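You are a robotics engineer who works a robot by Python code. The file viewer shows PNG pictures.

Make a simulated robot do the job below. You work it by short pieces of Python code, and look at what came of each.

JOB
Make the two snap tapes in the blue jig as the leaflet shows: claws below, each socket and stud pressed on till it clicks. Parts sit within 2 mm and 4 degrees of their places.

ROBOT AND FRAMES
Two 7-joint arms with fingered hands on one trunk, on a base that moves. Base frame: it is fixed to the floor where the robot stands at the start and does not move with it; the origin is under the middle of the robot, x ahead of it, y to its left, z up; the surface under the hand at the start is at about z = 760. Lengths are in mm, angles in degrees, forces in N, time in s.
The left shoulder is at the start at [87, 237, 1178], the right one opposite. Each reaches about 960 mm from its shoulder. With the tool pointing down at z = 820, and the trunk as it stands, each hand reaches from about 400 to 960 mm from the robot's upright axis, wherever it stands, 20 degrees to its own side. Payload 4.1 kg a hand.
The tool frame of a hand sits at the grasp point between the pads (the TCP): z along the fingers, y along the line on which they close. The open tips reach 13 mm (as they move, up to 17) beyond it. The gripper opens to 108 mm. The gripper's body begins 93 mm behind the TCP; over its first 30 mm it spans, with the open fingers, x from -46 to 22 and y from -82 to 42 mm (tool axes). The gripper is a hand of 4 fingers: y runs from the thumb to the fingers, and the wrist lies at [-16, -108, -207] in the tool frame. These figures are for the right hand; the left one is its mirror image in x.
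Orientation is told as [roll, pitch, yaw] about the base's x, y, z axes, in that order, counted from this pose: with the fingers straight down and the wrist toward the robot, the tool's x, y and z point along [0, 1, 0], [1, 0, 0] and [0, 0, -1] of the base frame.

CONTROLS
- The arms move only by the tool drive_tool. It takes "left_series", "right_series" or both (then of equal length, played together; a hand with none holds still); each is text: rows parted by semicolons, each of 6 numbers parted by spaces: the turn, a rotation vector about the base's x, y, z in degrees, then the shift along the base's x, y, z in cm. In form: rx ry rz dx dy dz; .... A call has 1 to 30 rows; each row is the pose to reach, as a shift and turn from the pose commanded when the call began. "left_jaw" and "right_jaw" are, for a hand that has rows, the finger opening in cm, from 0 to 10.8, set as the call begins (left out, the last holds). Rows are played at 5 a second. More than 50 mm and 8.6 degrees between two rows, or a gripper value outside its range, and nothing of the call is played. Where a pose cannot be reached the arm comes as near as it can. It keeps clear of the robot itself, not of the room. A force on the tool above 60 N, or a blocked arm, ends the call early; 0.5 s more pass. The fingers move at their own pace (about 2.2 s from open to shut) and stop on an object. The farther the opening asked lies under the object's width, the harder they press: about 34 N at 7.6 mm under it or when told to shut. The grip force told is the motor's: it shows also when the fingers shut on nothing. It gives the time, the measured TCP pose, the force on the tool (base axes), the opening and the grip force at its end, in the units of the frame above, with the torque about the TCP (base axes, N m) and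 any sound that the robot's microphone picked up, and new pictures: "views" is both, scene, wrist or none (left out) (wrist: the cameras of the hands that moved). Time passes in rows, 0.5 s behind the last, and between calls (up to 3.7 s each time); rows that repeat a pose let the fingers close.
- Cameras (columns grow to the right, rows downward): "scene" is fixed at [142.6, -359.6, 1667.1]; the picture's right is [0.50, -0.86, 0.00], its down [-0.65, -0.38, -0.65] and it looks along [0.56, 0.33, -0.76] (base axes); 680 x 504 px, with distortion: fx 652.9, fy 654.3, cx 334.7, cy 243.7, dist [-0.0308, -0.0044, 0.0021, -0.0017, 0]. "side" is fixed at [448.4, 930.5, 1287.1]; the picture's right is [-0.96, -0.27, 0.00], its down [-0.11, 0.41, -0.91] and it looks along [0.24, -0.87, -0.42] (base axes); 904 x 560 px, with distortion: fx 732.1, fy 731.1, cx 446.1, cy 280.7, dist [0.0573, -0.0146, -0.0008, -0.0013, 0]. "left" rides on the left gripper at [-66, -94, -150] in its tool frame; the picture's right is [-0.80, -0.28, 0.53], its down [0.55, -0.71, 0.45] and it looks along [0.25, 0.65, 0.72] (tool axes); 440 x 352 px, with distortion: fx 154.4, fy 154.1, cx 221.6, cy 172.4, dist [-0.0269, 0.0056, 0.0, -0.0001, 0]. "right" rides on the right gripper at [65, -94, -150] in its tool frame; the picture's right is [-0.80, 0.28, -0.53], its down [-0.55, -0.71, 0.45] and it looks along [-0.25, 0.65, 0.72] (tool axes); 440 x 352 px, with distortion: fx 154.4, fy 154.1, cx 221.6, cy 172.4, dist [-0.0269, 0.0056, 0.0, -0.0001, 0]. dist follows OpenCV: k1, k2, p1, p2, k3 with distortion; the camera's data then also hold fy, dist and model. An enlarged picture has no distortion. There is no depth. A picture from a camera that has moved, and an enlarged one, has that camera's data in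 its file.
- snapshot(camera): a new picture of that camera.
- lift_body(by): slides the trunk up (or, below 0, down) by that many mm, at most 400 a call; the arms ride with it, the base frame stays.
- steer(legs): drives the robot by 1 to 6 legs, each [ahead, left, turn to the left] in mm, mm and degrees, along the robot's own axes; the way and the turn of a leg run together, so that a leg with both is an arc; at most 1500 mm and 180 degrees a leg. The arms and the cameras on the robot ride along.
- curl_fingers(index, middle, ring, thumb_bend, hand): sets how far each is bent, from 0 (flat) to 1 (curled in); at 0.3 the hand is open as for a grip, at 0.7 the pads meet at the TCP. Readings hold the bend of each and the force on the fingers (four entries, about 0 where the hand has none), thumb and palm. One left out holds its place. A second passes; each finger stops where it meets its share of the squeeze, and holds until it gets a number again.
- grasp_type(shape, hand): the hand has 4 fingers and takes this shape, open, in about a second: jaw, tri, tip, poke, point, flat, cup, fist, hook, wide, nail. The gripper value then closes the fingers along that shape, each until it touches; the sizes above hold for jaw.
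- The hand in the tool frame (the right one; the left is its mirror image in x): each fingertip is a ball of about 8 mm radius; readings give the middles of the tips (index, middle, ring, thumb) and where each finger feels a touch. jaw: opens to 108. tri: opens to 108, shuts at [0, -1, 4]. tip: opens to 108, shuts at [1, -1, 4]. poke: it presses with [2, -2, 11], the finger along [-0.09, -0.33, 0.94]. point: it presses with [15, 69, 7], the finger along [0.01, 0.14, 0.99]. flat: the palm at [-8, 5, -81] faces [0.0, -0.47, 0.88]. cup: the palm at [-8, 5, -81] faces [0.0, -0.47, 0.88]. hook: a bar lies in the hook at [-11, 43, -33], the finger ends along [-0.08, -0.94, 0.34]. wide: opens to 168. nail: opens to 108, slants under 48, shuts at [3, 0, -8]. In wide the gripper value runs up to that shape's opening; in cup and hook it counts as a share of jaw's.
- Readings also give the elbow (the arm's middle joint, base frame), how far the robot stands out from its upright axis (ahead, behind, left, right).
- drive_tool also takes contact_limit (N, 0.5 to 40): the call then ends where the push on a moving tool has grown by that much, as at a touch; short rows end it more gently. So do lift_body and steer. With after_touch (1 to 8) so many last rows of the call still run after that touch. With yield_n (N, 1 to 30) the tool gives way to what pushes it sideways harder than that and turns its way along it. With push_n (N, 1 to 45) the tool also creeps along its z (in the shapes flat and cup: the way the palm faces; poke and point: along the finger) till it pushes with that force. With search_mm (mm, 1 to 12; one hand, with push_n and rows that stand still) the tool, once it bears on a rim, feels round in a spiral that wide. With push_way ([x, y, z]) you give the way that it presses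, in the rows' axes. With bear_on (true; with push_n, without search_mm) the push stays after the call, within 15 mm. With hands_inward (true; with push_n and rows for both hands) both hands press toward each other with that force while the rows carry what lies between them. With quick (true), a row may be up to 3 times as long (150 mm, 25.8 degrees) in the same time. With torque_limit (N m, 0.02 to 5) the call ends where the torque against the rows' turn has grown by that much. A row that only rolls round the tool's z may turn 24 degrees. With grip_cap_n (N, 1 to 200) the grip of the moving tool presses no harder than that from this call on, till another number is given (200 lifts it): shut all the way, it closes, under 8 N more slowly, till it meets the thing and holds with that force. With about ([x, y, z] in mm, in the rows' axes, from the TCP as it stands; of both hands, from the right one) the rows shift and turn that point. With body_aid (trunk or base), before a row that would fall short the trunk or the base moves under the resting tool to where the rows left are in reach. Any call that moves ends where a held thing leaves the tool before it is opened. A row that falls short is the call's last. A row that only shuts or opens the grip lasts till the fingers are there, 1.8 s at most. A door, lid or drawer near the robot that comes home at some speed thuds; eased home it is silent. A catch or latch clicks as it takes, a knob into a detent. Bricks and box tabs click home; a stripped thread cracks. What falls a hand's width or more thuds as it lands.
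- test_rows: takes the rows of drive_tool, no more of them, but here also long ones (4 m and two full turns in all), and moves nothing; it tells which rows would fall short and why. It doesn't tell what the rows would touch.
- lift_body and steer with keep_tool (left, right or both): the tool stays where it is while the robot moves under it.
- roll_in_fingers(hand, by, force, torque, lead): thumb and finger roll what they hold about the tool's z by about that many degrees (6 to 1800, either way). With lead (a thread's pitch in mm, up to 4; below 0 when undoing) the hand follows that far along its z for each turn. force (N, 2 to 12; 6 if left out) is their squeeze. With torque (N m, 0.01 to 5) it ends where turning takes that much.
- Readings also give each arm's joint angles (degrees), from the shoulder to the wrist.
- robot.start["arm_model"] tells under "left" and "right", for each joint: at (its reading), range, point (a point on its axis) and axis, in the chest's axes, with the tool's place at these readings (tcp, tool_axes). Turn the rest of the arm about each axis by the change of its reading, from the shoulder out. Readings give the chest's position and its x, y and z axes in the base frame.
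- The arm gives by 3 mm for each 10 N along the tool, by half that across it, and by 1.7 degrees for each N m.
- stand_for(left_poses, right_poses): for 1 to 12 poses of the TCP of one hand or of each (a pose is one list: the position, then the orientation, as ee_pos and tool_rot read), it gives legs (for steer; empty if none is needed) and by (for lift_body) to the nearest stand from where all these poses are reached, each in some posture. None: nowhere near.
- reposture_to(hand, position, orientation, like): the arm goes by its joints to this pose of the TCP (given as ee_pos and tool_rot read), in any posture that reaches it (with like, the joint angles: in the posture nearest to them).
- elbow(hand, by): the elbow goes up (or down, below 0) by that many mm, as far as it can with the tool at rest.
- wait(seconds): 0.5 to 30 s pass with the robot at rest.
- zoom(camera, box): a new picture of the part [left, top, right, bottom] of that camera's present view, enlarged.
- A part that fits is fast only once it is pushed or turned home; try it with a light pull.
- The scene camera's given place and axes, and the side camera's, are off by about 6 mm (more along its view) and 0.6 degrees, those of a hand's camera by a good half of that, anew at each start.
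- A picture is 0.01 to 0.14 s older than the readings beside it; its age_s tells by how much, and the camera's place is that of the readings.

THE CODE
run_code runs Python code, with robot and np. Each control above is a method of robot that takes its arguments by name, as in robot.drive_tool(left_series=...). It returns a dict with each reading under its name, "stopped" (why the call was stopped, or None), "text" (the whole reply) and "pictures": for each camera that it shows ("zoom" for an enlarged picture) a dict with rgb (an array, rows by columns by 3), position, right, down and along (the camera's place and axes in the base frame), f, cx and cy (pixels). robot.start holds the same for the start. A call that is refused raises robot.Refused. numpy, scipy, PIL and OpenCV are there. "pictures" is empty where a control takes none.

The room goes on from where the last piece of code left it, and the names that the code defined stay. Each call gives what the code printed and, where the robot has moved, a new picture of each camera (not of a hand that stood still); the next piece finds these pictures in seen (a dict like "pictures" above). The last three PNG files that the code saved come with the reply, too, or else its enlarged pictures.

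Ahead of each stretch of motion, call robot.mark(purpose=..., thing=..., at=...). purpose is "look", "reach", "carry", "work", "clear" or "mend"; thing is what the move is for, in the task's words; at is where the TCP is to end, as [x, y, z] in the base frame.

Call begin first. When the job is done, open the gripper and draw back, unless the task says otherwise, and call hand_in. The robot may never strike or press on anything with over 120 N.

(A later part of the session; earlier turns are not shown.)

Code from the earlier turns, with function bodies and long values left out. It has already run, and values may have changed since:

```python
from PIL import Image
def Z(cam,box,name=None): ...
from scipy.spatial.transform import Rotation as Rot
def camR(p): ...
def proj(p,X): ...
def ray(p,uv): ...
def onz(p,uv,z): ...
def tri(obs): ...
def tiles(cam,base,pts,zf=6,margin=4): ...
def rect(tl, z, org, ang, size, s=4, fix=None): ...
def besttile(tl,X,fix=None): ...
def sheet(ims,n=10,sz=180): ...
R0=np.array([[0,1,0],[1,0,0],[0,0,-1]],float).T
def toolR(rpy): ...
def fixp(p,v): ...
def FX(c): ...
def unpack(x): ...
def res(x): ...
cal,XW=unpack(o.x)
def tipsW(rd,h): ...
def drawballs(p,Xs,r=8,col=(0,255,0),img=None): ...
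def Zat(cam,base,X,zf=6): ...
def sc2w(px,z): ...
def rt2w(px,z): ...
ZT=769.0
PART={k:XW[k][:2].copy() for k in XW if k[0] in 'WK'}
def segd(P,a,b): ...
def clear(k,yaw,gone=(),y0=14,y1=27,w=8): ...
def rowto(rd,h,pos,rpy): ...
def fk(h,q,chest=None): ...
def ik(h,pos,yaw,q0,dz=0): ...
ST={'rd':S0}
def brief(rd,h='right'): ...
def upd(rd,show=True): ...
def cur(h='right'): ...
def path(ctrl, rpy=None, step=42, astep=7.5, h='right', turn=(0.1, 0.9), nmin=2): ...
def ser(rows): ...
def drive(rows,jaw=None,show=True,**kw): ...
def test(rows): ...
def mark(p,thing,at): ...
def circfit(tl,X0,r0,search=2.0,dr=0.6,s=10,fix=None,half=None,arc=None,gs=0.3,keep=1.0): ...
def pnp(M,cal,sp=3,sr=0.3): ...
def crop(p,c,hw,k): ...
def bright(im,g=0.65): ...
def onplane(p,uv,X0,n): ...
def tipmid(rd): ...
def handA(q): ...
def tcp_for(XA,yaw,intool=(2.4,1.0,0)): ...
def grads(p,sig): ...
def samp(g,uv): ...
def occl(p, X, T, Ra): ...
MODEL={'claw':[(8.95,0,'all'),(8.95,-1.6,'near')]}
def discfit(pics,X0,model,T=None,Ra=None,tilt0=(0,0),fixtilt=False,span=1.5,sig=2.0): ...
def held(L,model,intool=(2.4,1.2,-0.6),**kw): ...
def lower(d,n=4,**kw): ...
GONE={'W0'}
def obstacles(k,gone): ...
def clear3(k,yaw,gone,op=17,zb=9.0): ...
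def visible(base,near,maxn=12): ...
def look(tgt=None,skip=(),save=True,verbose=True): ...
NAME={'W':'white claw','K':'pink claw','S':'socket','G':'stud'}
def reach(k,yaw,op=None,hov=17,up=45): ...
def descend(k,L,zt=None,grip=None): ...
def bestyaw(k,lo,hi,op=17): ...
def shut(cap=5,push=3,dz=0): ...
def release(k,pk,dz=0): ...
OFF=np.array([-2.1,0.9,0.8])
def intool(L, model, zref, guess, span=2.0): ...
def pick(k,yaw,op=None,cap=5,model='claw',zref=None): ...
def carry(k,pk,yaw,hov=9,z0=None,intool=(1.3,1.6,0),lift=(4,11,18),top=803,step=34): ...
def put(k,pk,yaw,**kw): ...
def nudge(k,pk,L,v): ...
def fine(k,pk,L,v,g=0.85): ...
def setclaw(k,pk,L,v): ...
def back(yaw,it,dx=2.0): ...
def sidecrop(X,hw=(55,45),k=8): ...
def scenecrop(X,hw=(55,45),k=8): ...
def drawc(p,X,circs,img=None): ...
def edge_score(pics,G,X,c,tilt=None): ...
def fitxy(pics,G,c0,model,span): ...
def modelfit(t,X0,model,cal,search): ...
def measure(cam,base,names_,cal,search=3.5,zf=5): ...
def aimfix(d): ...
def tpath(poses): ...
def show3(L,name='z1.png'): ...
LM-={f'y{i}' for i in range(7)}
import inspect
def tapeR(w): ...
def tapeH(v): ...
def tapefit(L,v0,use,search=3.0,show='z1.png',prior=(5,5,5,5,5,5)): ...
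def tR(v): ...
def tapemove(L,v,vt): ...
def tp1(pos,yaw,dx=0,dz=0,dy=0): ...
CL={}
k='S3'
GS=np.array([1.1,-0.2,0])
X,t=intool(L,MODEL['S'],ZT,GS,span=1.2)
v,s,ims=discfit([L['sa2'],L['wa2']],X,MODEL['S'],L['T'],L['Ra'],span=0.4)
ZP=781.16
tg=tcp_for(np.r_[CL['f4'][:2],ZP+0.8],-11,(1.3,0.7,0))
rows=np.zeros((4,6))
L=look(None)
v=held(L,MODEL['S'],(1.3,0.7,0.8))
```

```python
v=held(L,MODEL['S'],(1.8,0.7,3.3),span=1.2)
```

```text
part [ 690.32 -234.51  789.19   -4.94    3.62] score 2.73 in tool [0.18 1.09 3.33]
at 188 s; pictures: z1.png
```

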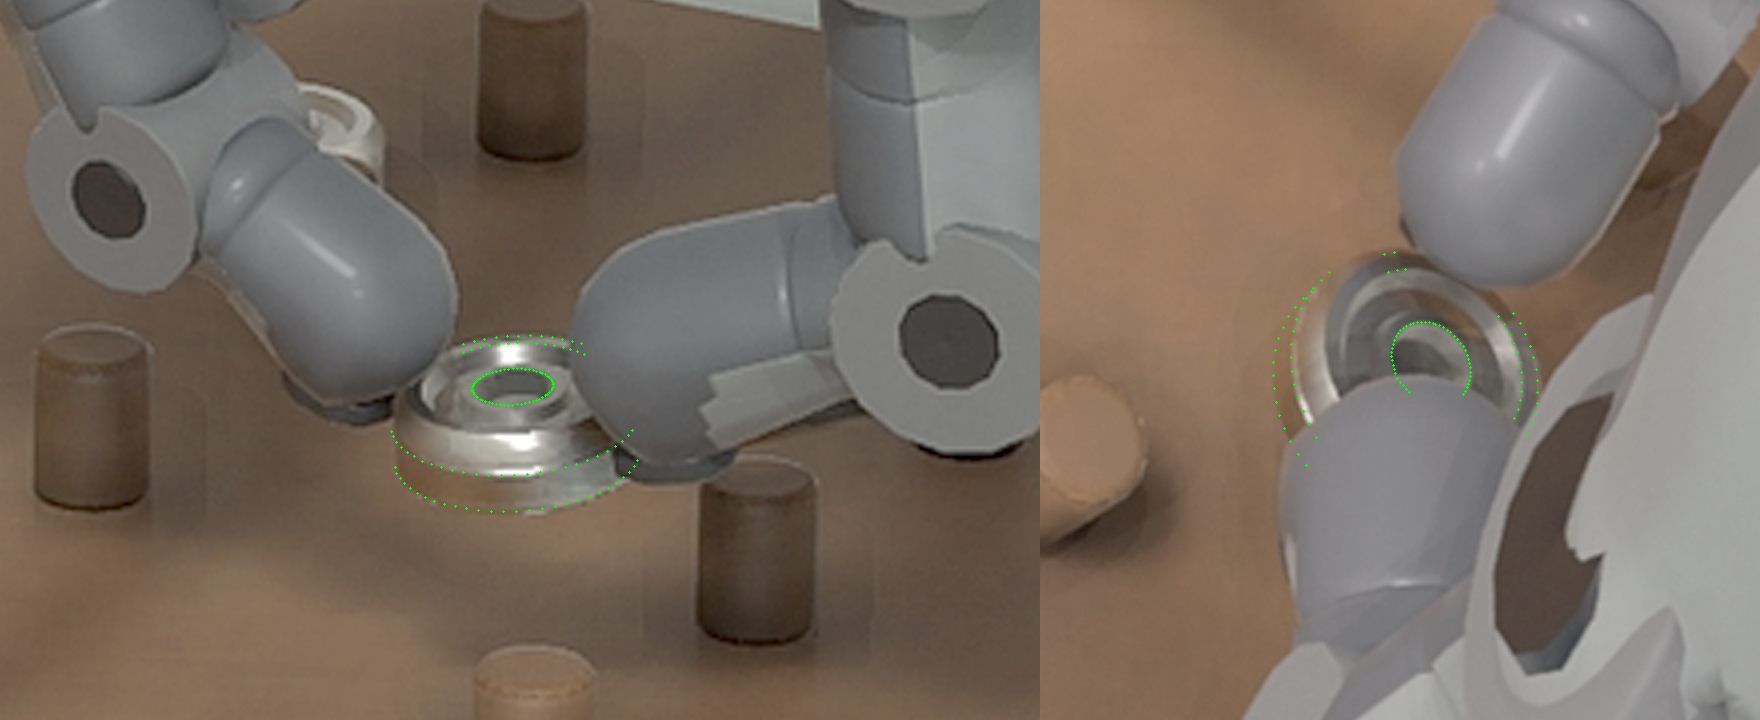

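```python
def relpose(L,v):
    n=Rot.from_rotvec(np.radians([v[3],v[4],0])).apply([0,0,1]); return L['Ra'].T@(v[:3]-L['pa']),L['Ra'].T@n
def levelR(yaw,nt,frac=1.0):
    R=toolR([0,0,yaw]); n=R@nt; ax=np.cross(n,[0,0,1]); s=np.linalg.norm(ax)
    return Rot.from_rotvec(ax/max(s,1e-9)*np.arcsin(s)*frac).as_matrix()@R
def rpyof(R): return Rot.from_matrix(R@R0.T).as_euler('xyz',degrees=True)
def carry2(pk,yaw,ct,nt,zb=790.0,frac=1.0,top=807,step=32,lift=()):
    R=levelR(yaw,nt,frac); tgt=np.r_[CL[pk][:2],zb]-R@ct-OFF; p0,_=cur(); u=(tgt-p0)[:2]; u/=np.linalg.norm(u)
    hz=lift[-1] if len(lift) else 0; h=np.array([0,0,hz])
    rows=path([np.r_[p0[:2]+14*u,top]-h,np.r_[tgt[:2]-8*u,top+4]-h,tgt-h],rpyof(R),step=step,turn=(0.08,0.85)); rows[:,5]+=hz/10
    if hz: rows=np.vstack([[[0,0,0,0,0,z/10] for z in lift],rows])
    if not test(rows): return None
    drive(rows); return look(CL[pk],skip=[{'f':'y','b':'p'}[pk[0]]+str(int(pk[1])+1)])
def held2(L,model,ct,nt,span=1.2):
    n=L['Ra']@nt; t0=(np.degrees(-n[1]),np.degrees(n[0]))
    v=held(L,model,ct,tilt0=t0,span=span); return (v,)+relpose(L,v)
ct,nt=relpose(L,v); print(ct,nt,rpyof(levelR(-11,nt)))
L=carry2('f4',-11,ct,nt)
v,ct,nt=held2(L,MODEL['S'],ct,nt); print('err',v[:3]-CL['f4'],ST['rd']['right_elbow'])
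```

```text
[0.18 1.09 3.33] [ 0.1   0.04 -0.99] [  5.97  -2.07 -11.11]
test: every row is in reach
t=191.0 pos=[468.5, -157.7, 793.0] rot=[5.7, -2.1, -11.0] F=[-0.4, 1.5, 0.5] T=[-0.03, 0.0, -0.02] w=9.2 g=5.2 stop=None
   tips=[[2.1, 13.6, -6.2], [-8.4, -3.3, -60.7], [-27.9, -6.1, -69.0], [0.5, -13.2, -9.7]] ff=[4.9, 0.0, 0.0, 0.1, 4.8, 0.1] q=[4.8, 19.2, -38.2, 134.7, -10.8, -98.2, 53.3] chest=[3.7, -0.2, 1169.0] 
   right_touch: [[-0.1, 9.2, -0.4], -, -, [0.9, -9.0, -0.1]] | right joints allow a turn about the tool's z of: [40.0, -330.0]
 pnp n=9 bad=[] maxerr=0.06 [-1.61  0.95  0.55  0.05 -0.06  0.15] A-read [-1.34  1.    1.13] TCP A [ 467.16 -156.7   794.13] rot [  5.69  -2.15 -11.2 ]
 target in tool [-0.24  0.42 10.01]
part [ 468.51 -156.48  790.45   -1.28    0.99] score 3.8 in tool [0.11 1.14 3.76]
err [ 0.43 -0.36  6.28] [131.3, -346.7, 804.7]
at 191 s; pictures: scene, right, side, z1.png
```

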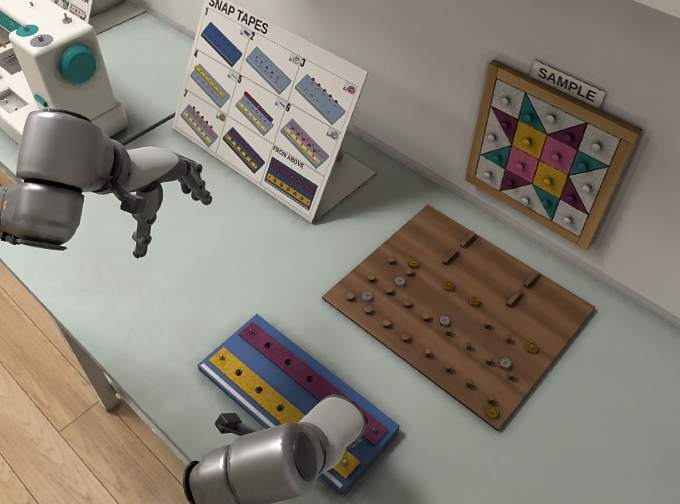

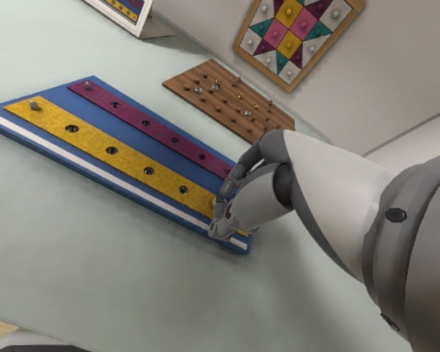

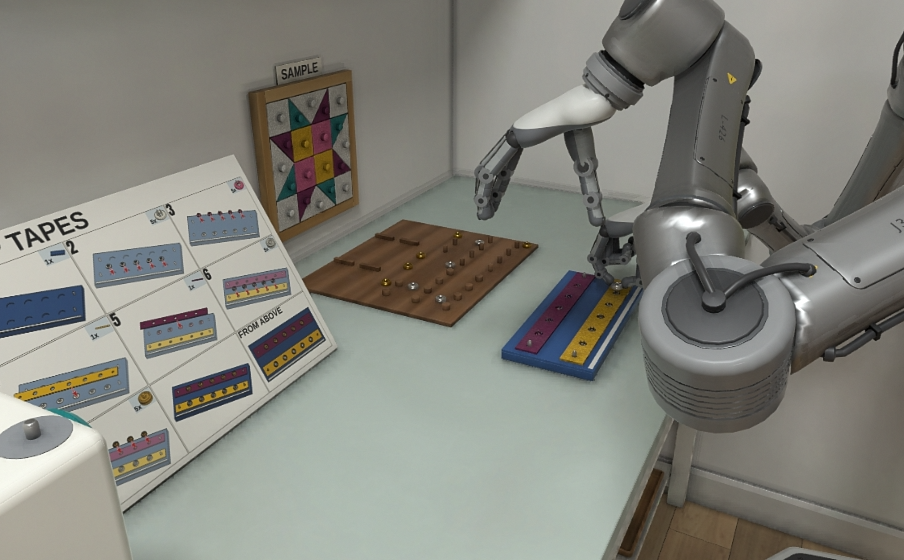

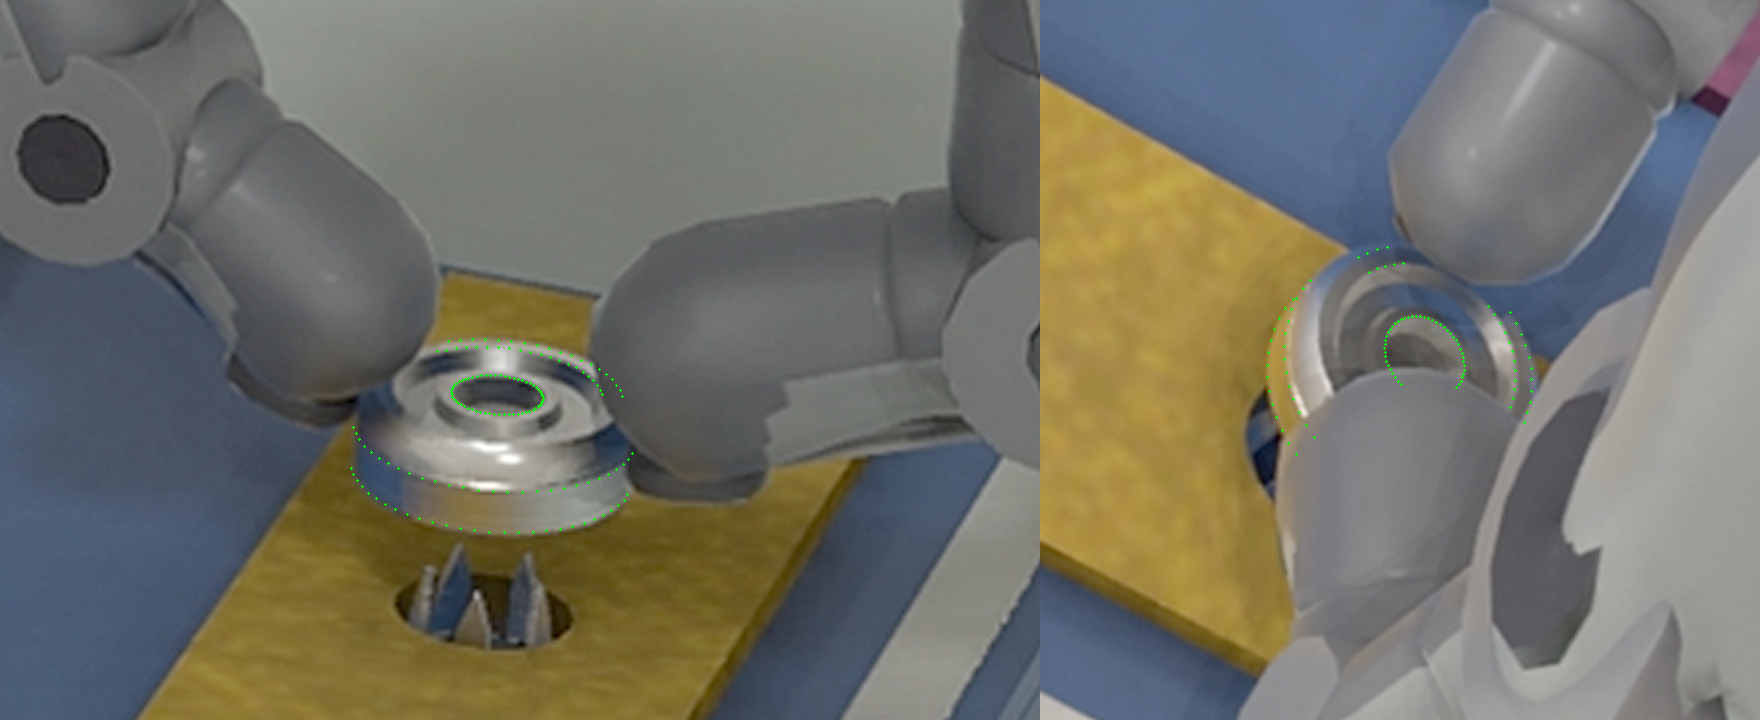

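```python
d=np.r_[CL['f4'][:2]-v[:2],ZP-0.3-v[2]]; d[0]+=0.15; print(d)
rd=lower(d,n=5,contact_limit=3); print(rd.get('sound'))
L=look(CL['f4'],skip=['y5'])
v,ct,nt=held2(L,MODEL['S'],ct,nt); print('err',v[:3]-np.r_[CL['f4'][:2],ZP])
```

```text
[-0.28  0.36 -9.59]
t=192.1 pos=[469.5, -157.8, 785.4] rot=[5.7, -2.1, -11.0] F=[0.4, 0.1, 1.9] T=[0.0, -0.02, 0.01] w=9.3 g=5.0 stop=None
   tips=[[2.1, 13.6, -6.2], [-8.4, -3.3, -60.7], [-27.9, -6.1, -69.0], [0.5, -13.2, -9.7]] ff=[6.1, 0.0, 0.1, 0.1, 5.1, 0.0] q=[3.9, 19.5, -38.3, 133.8, -11.1, -96.4, 53.5] chest=[3.5, 0.0, 1169.1] 
   right_touch: [[-0.2, 9.8, 0.5], -, -, [0.8, -7.9, -1.3]] | right joints allow a turn about the tool's z of: [50.0, -330.0]
None
 pnp n=9 bad=[] maxerr=0.06 [-1.39  1.3   0.8   0.05 -0.12  0.18] A-read [-2.99  1.08  0.24] TCP A [ 466.51 -156.72  785.64] rot [  5.68  -2.07 -11.16]
 target in tool [0.74 1.37 1.6 ]
part [ 467.92 -156.5   781.96   -0.56    1.23] score 3.91 in tool [0.11 1.21 3.76]
err [-0.16 -0.39  0.8 ]
at 192 s; pictures: scene, right, side, z1.png
```

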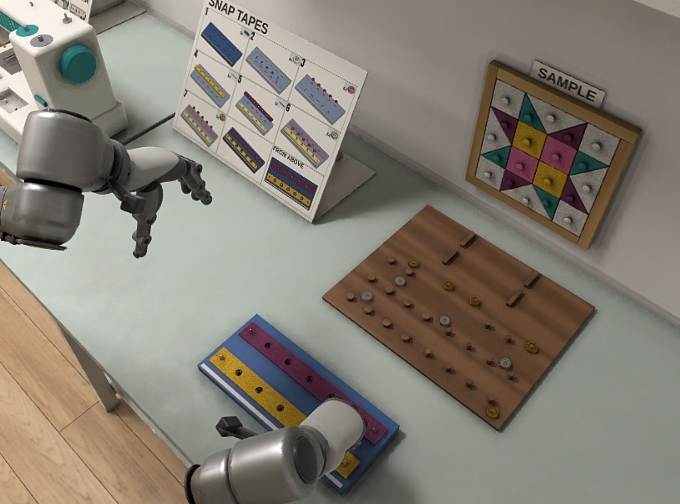

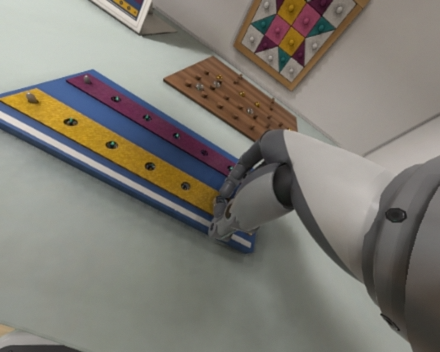

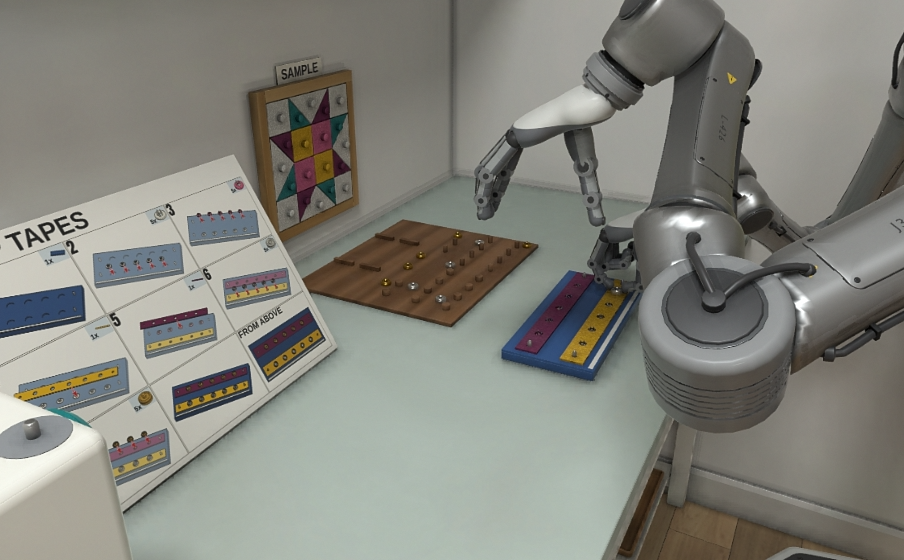

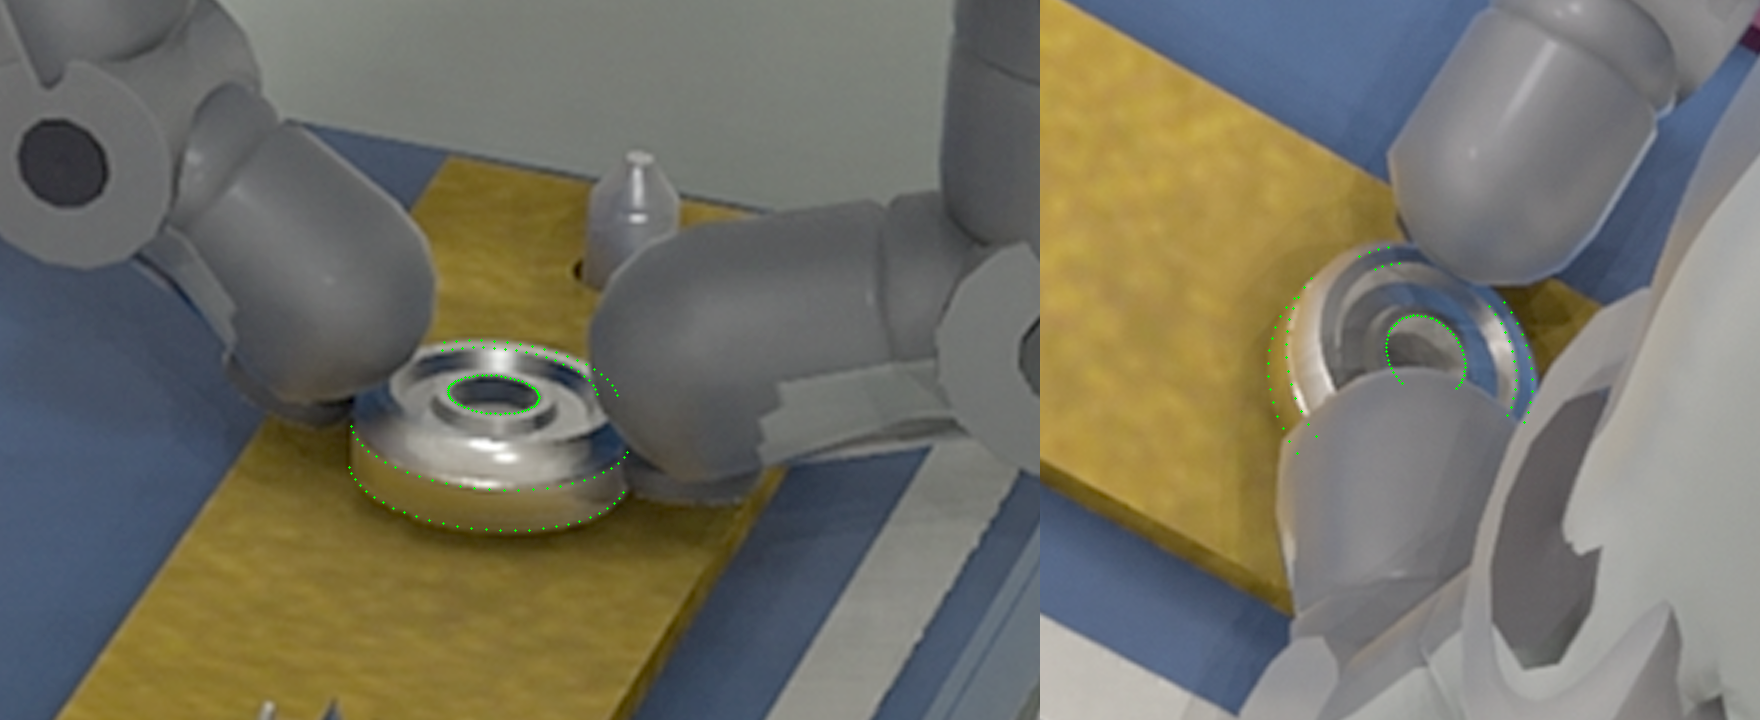

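```python
p0,_=cur(); mark('work',NAME['S'],p0-[0,0,1])
rd=drive(np.zeros((6,6)),jaw=0,grip_cap_n=12,push_n=18,push_way=[0,0,-1])
print([l for l in rd['text'].split('\n') if not l.startswith(('left_','right_','chest','trunk','robot x','stands'))], [k_ for k_ in rd if 'sound' in k_ or 'hear' in k_])
L=look(CL['f4'],skip=['y5'])
v,ct,nt=held2(L,MODEL['S'],np.r_[ct[:2],L['pa'][2]-781.5],nt); print('err',v[:3]-np.r_[CL['f4'][:2],ZP])
```

```text
t=193.6 pos=[468.8, -157.4, 781.8] rot=[6.0, -2.5, -11.0] F=[-0.2, -0.5, 17.7] T=[0.04, -0.03, 0.01] w=12.5 g=11.2 stop=None
   tips=[[2.8, 13.3, -9.6], [-9.2, -2.3, -63.4], [-27.0, -4.9, -71.4], [0.5, -13.2, -9.7]] ff=[34.3, 0.0, 0.1, 0.0, 15.2, 0.0] q=[3.6, 19.5, -38.3, 133.3, -11.4, -95.3, 53.6] chest=[3.0, 0.9, 1168.9] 
   left_mean force: [0.0, -0.11, -0.16] | right_mean force: [-0.25, -0.28, 14.14] | right_touch: [[2.2, 9.9, -1.4], -, -, [2.1, -8.7, -1.9]] | right joints allow a turn about the tool's z of: [50.0, -330.0] | heard: snap
['t: 193.6', "right joints allow a turn about the tool's z of: [50.0, -330.0]", 'heard: snap'] ['heard']
 pnp n=9 bad=[] maxerr=0.2 [-0.8   0.04  0.59  0.14 -0.19  0.09] A-read [-1.78  1.12  1.11] TCP A [ 467.02 -156.28  782.91] rot [  6.    -2.45 -11.12]
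 target in tool [ 0.5   1.06 -1.18]
part [ 468.09 -155.46  780.93   -0.32   -0.07] score 3.7 in tool [0.79 0.81 2.11]
err [ 0.01  0.65 -0.23]
at 194 s; pictures: scene, right, side, z1.png
```

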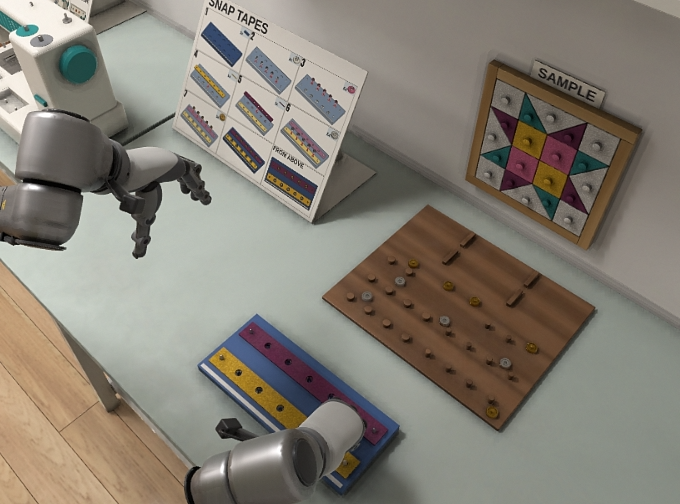

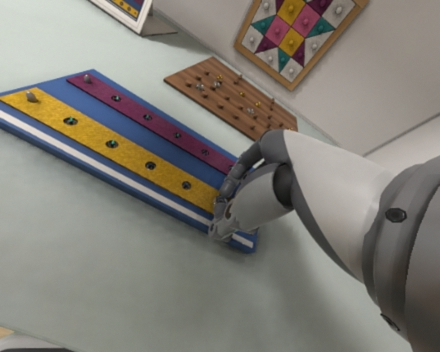

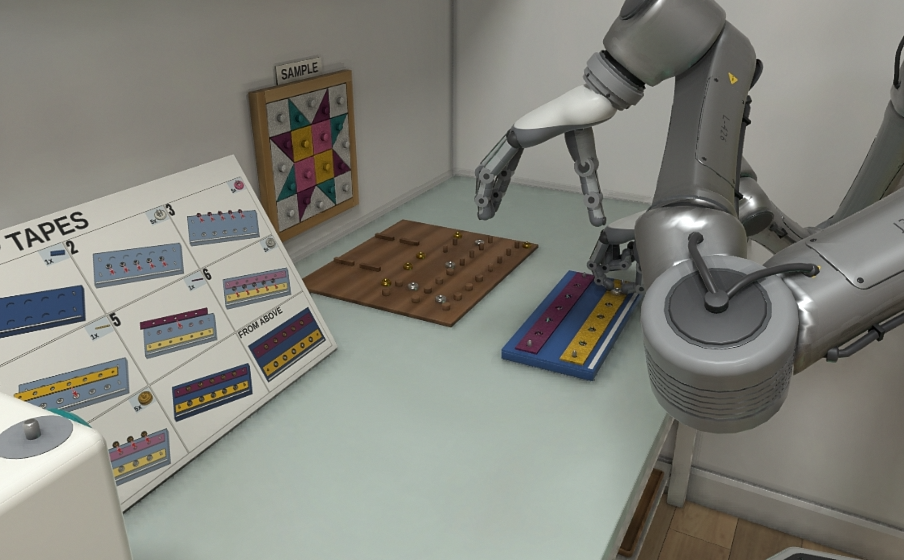

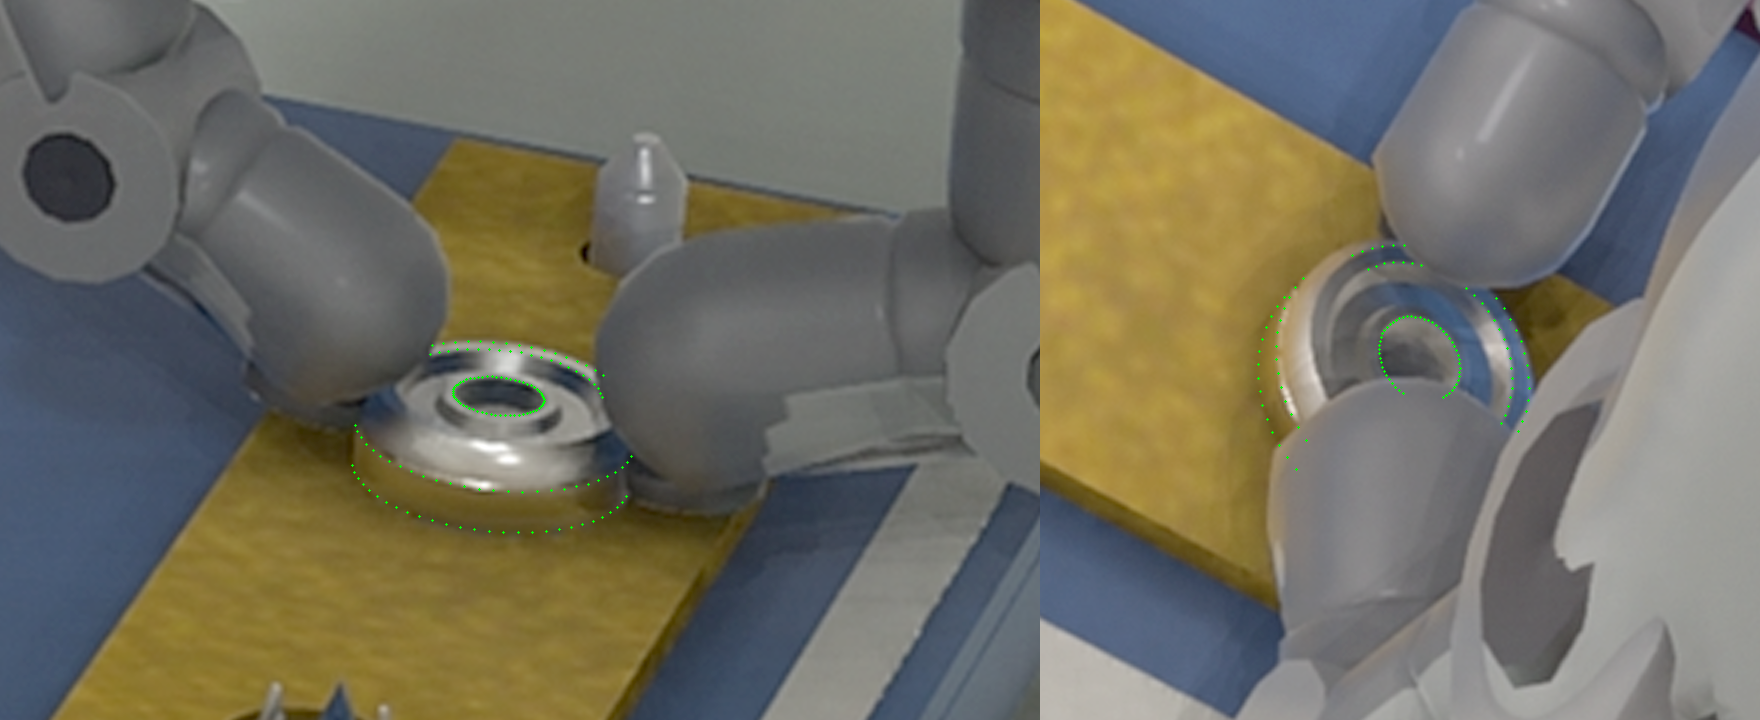

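```python
DONE={'f4':v.copy()}
def leave_reach(k,yaw,thing,op=22,hov=17,top=815,pre=(5,7,15)):
    p0,_=cur(); mark('clear',thing,p0+[0,0,pre[-1]])
    rows=np.zeros((len(pre),6)); rows[:,5]=np.array(pre)/10; drive(rows,jaw=op,show=False)
    tgt=tcp_for(np.r_[PART[k],ZT+hov],yaw,GS); p0,_=cur(); u=(tgt-p0)[:2]; u/=np.linalg.norm(u)
    mark('reach',NAME[k[0]],tcp_for(np.r_[PART[k],ZT+2.7],yaw,GS))
    rows=path([np.r_[p0[:2]+8*u,top+4],np.r_[tgt[:2]-4*u,top+6],tgt],[0,0,yaw],step=40,turn=(0.12,0.85))
    if not test(rows): return None
    drive(rows)
    return look(np.r_[PART[k],ZT])
k='S4'; yaw=bestyaw(k,-30,-10,op=22)
L=leave_reach(k,yaw,NAME['S'])
X,t=intool(L,MODEL['S'],ZT,(L['Ra'].T@(np.r_[PART[k],ZT]-L['pa']))[:2],span=1.0); print(X[:2]-PART[k])
s=sidecrop(np.r_[CL['f4'][:2],783],(100,70),4); c=scenecrop(np.r_[CL['f4'][:2],783],(70,70),4)
Image.fromarray(np.hstack([bright(s['rgb']),bright(c['rgb'])])).save('z3.png')
```

```text
yaw -18 clear 7.8
test: every row is in reach
t=197.5 pos=[734.0, -333.2, 785.9] rot=[0.4, 0.3, -17.8] F=[0.2, -0.3, 0.7] T=[-0.01, 0.0, -0.01] w=21.7 g=0.2 stop=None
   tips=[[1.2, 19.1, -7.1], [-9.0, -3.8, -50.9], [-27.8, -6.4, -59.7], [-0.6, -19.2, -8.8]] ff=[0.1, 0.0, 0.0, 0.0, 0.1, 0.0] q=[31.4, 27.6, -19.2, 87.7, 12.3, -79.6, 42.7] chest=[4.4, -1.5, 1169.1] 
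   right joints allow a turn about the tool's z of: [110.0, -110.0]
 pnp n=5 bad=[] maxerr=0.09 [-1.71  2.61 -0.35 -0.04 -0.18  0.03] A-read [-3.86  1.71  0.81] TCP A [ 730.14 -331.49  786.71] rot [  0.46   0.5  -17.99]
 target in tool [ 1.55  0.07 17.72]
 part [ 730.45 -329.91  769.  ] free fit z 770.01 in tool [ 1.46 -0.03 17.72] score 1.28
[-0.13 -0.06]
at 198 s; pictures: scene, right, side, z1.png, z2.png, z3.png
```

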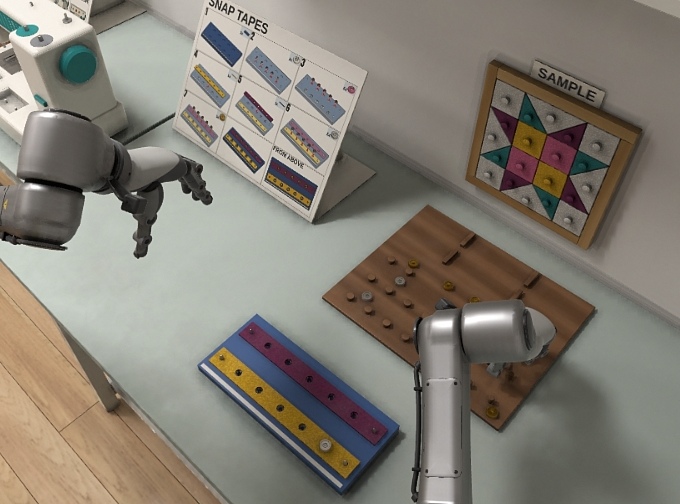

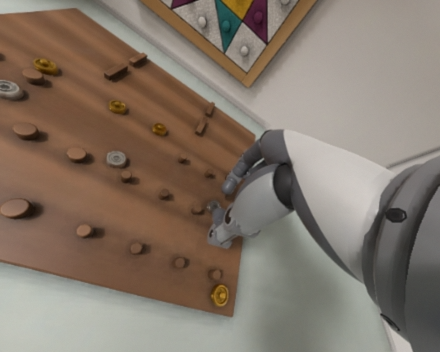

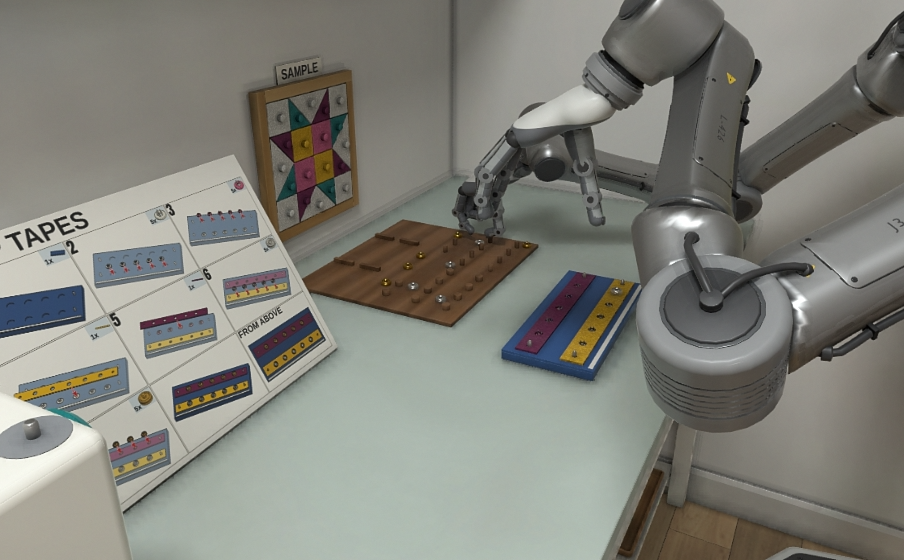

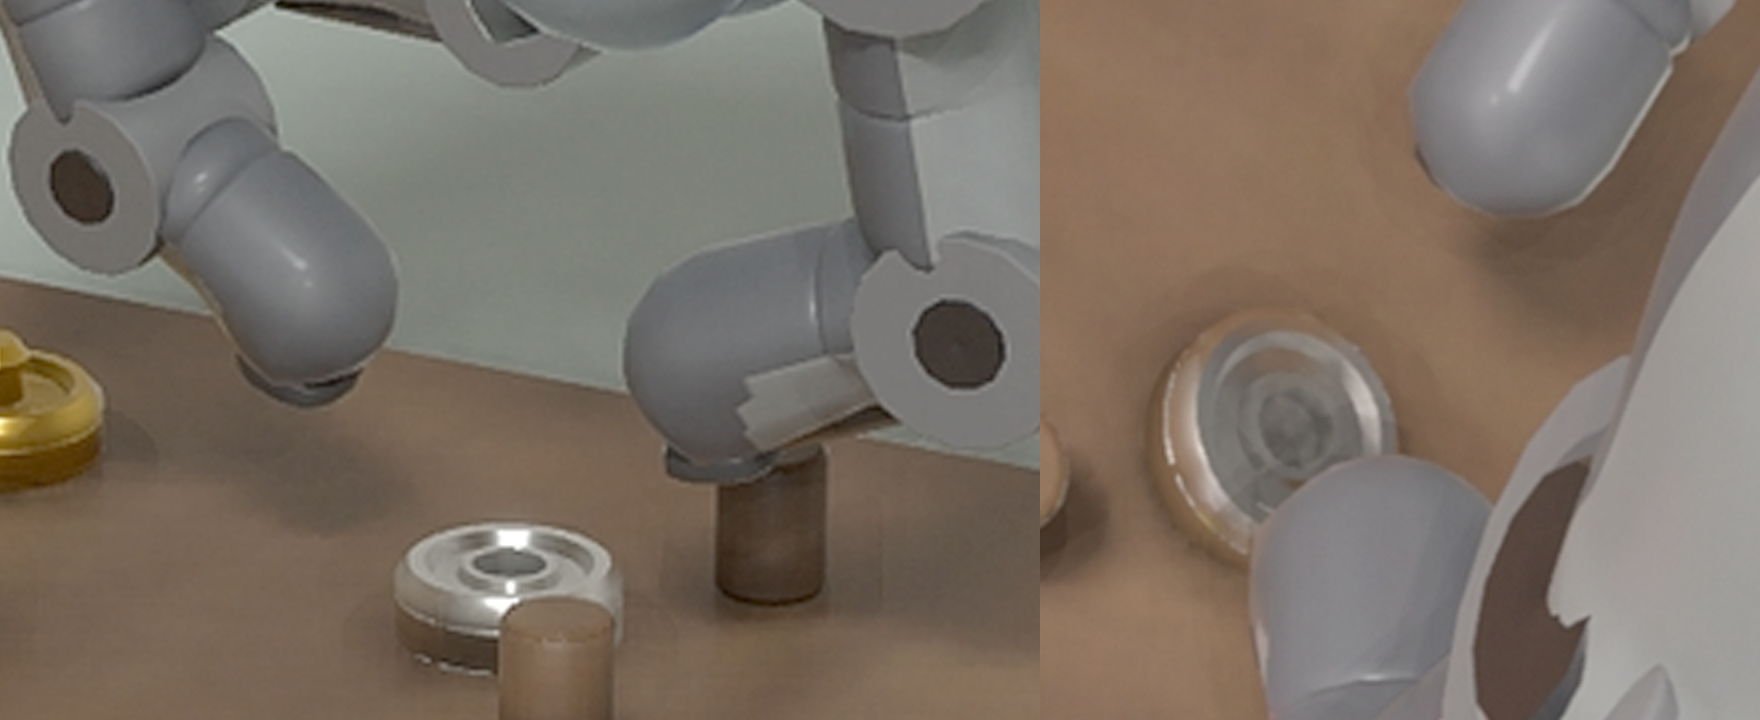

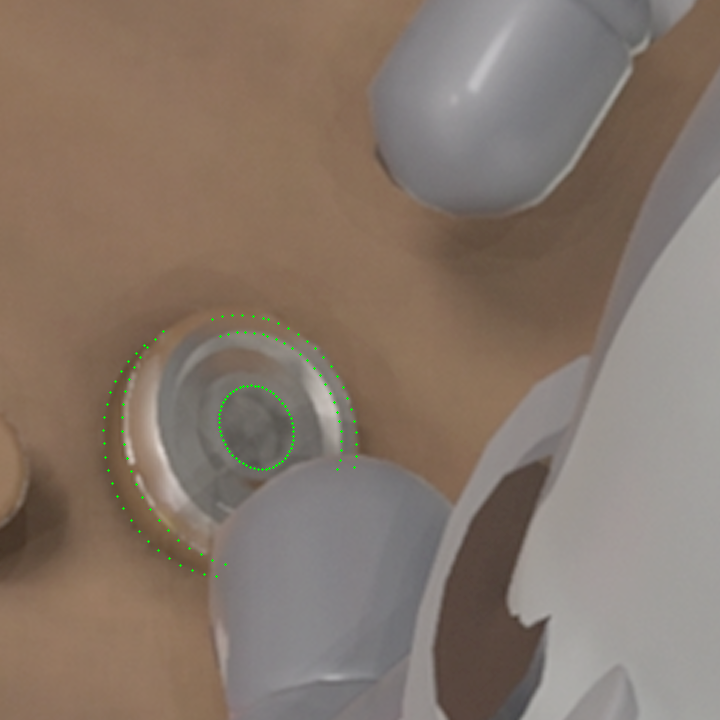

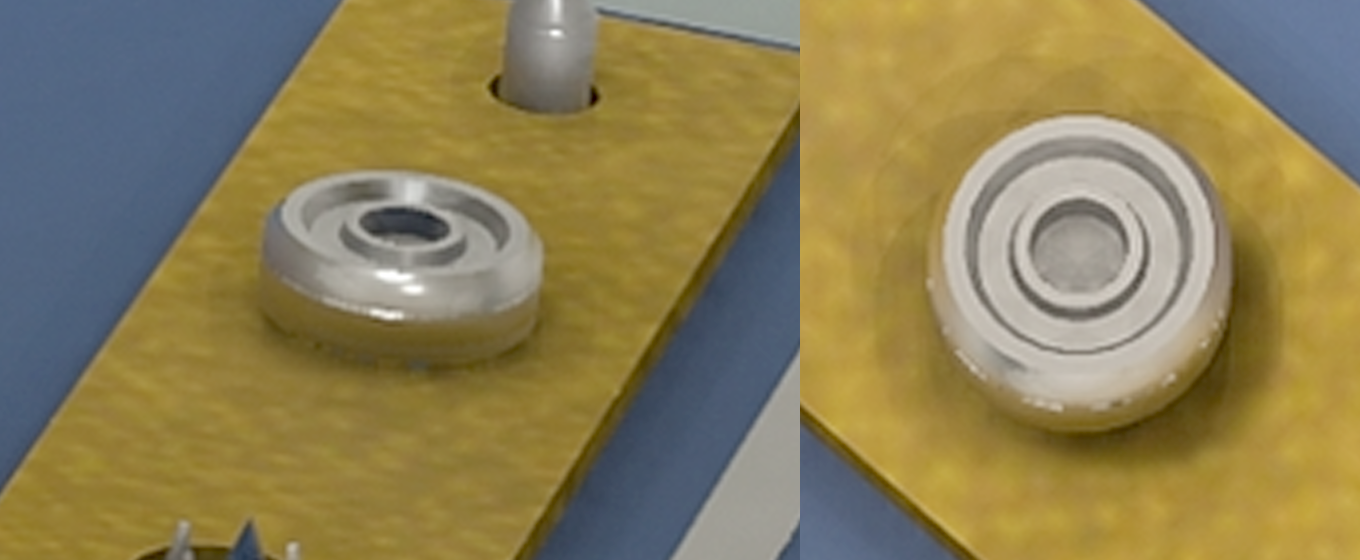

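```python
def placed(pk,model,z=781.1):
    X=np.r_[CL[pk][:2],z]; v,s,ims=discfit([sidecrop(X+[0,0,3],(60,50),4),scenecrop(X+[0,0,3],(50,50),4)],X,MODEL[model],np.zeros((4,3)),np.eye(3),span=0.8)
    print(' placed',pk,v,'vs pocket',v[:2]-XW[pk][:2],round(s,2)); return v,np.hstack(ims)
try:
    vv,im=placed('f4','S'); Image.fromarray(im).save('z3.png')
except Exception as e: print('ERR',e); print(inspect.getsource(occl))
GS=np.array([0.6,0.3,0])
rd=descend(k,L,ZT+1.6,grip=GS)
L=look(np.r_[PART[k],ZT],skip=[k]); X,t=intool(L,MODEL['S'],ZT,GS,span=1.2)
```

```text
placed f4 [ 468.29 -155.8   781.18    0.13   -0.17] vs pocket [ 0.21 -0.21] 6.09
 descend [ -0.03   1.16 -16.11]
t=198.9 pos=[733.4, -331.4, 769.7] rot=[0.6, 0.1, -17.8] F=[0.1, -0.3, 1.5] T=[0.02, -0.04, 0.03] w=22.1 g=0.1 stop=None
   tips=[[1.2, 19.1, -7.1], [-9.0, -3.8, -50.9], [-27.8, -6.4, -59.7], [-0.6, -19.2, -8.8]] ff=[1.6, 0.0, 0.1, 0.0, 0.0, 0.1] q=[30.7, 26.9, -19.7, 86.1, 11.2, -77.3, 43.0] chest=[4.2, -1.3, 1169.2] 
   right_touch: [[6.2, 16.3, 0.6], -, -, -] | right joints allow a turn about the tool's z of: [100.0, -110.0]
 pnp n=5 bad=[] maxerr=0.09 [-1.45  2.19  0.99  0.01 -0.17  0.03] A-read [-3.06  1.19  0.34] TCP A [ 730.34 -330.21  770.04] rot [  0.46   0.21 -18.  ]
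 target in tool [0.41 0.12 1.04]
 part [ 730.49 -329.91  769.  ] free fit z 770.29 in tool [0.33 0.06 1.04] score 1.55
at 199 s; pictures: scene, right, side, z3.png, z1.png, z2.png
```

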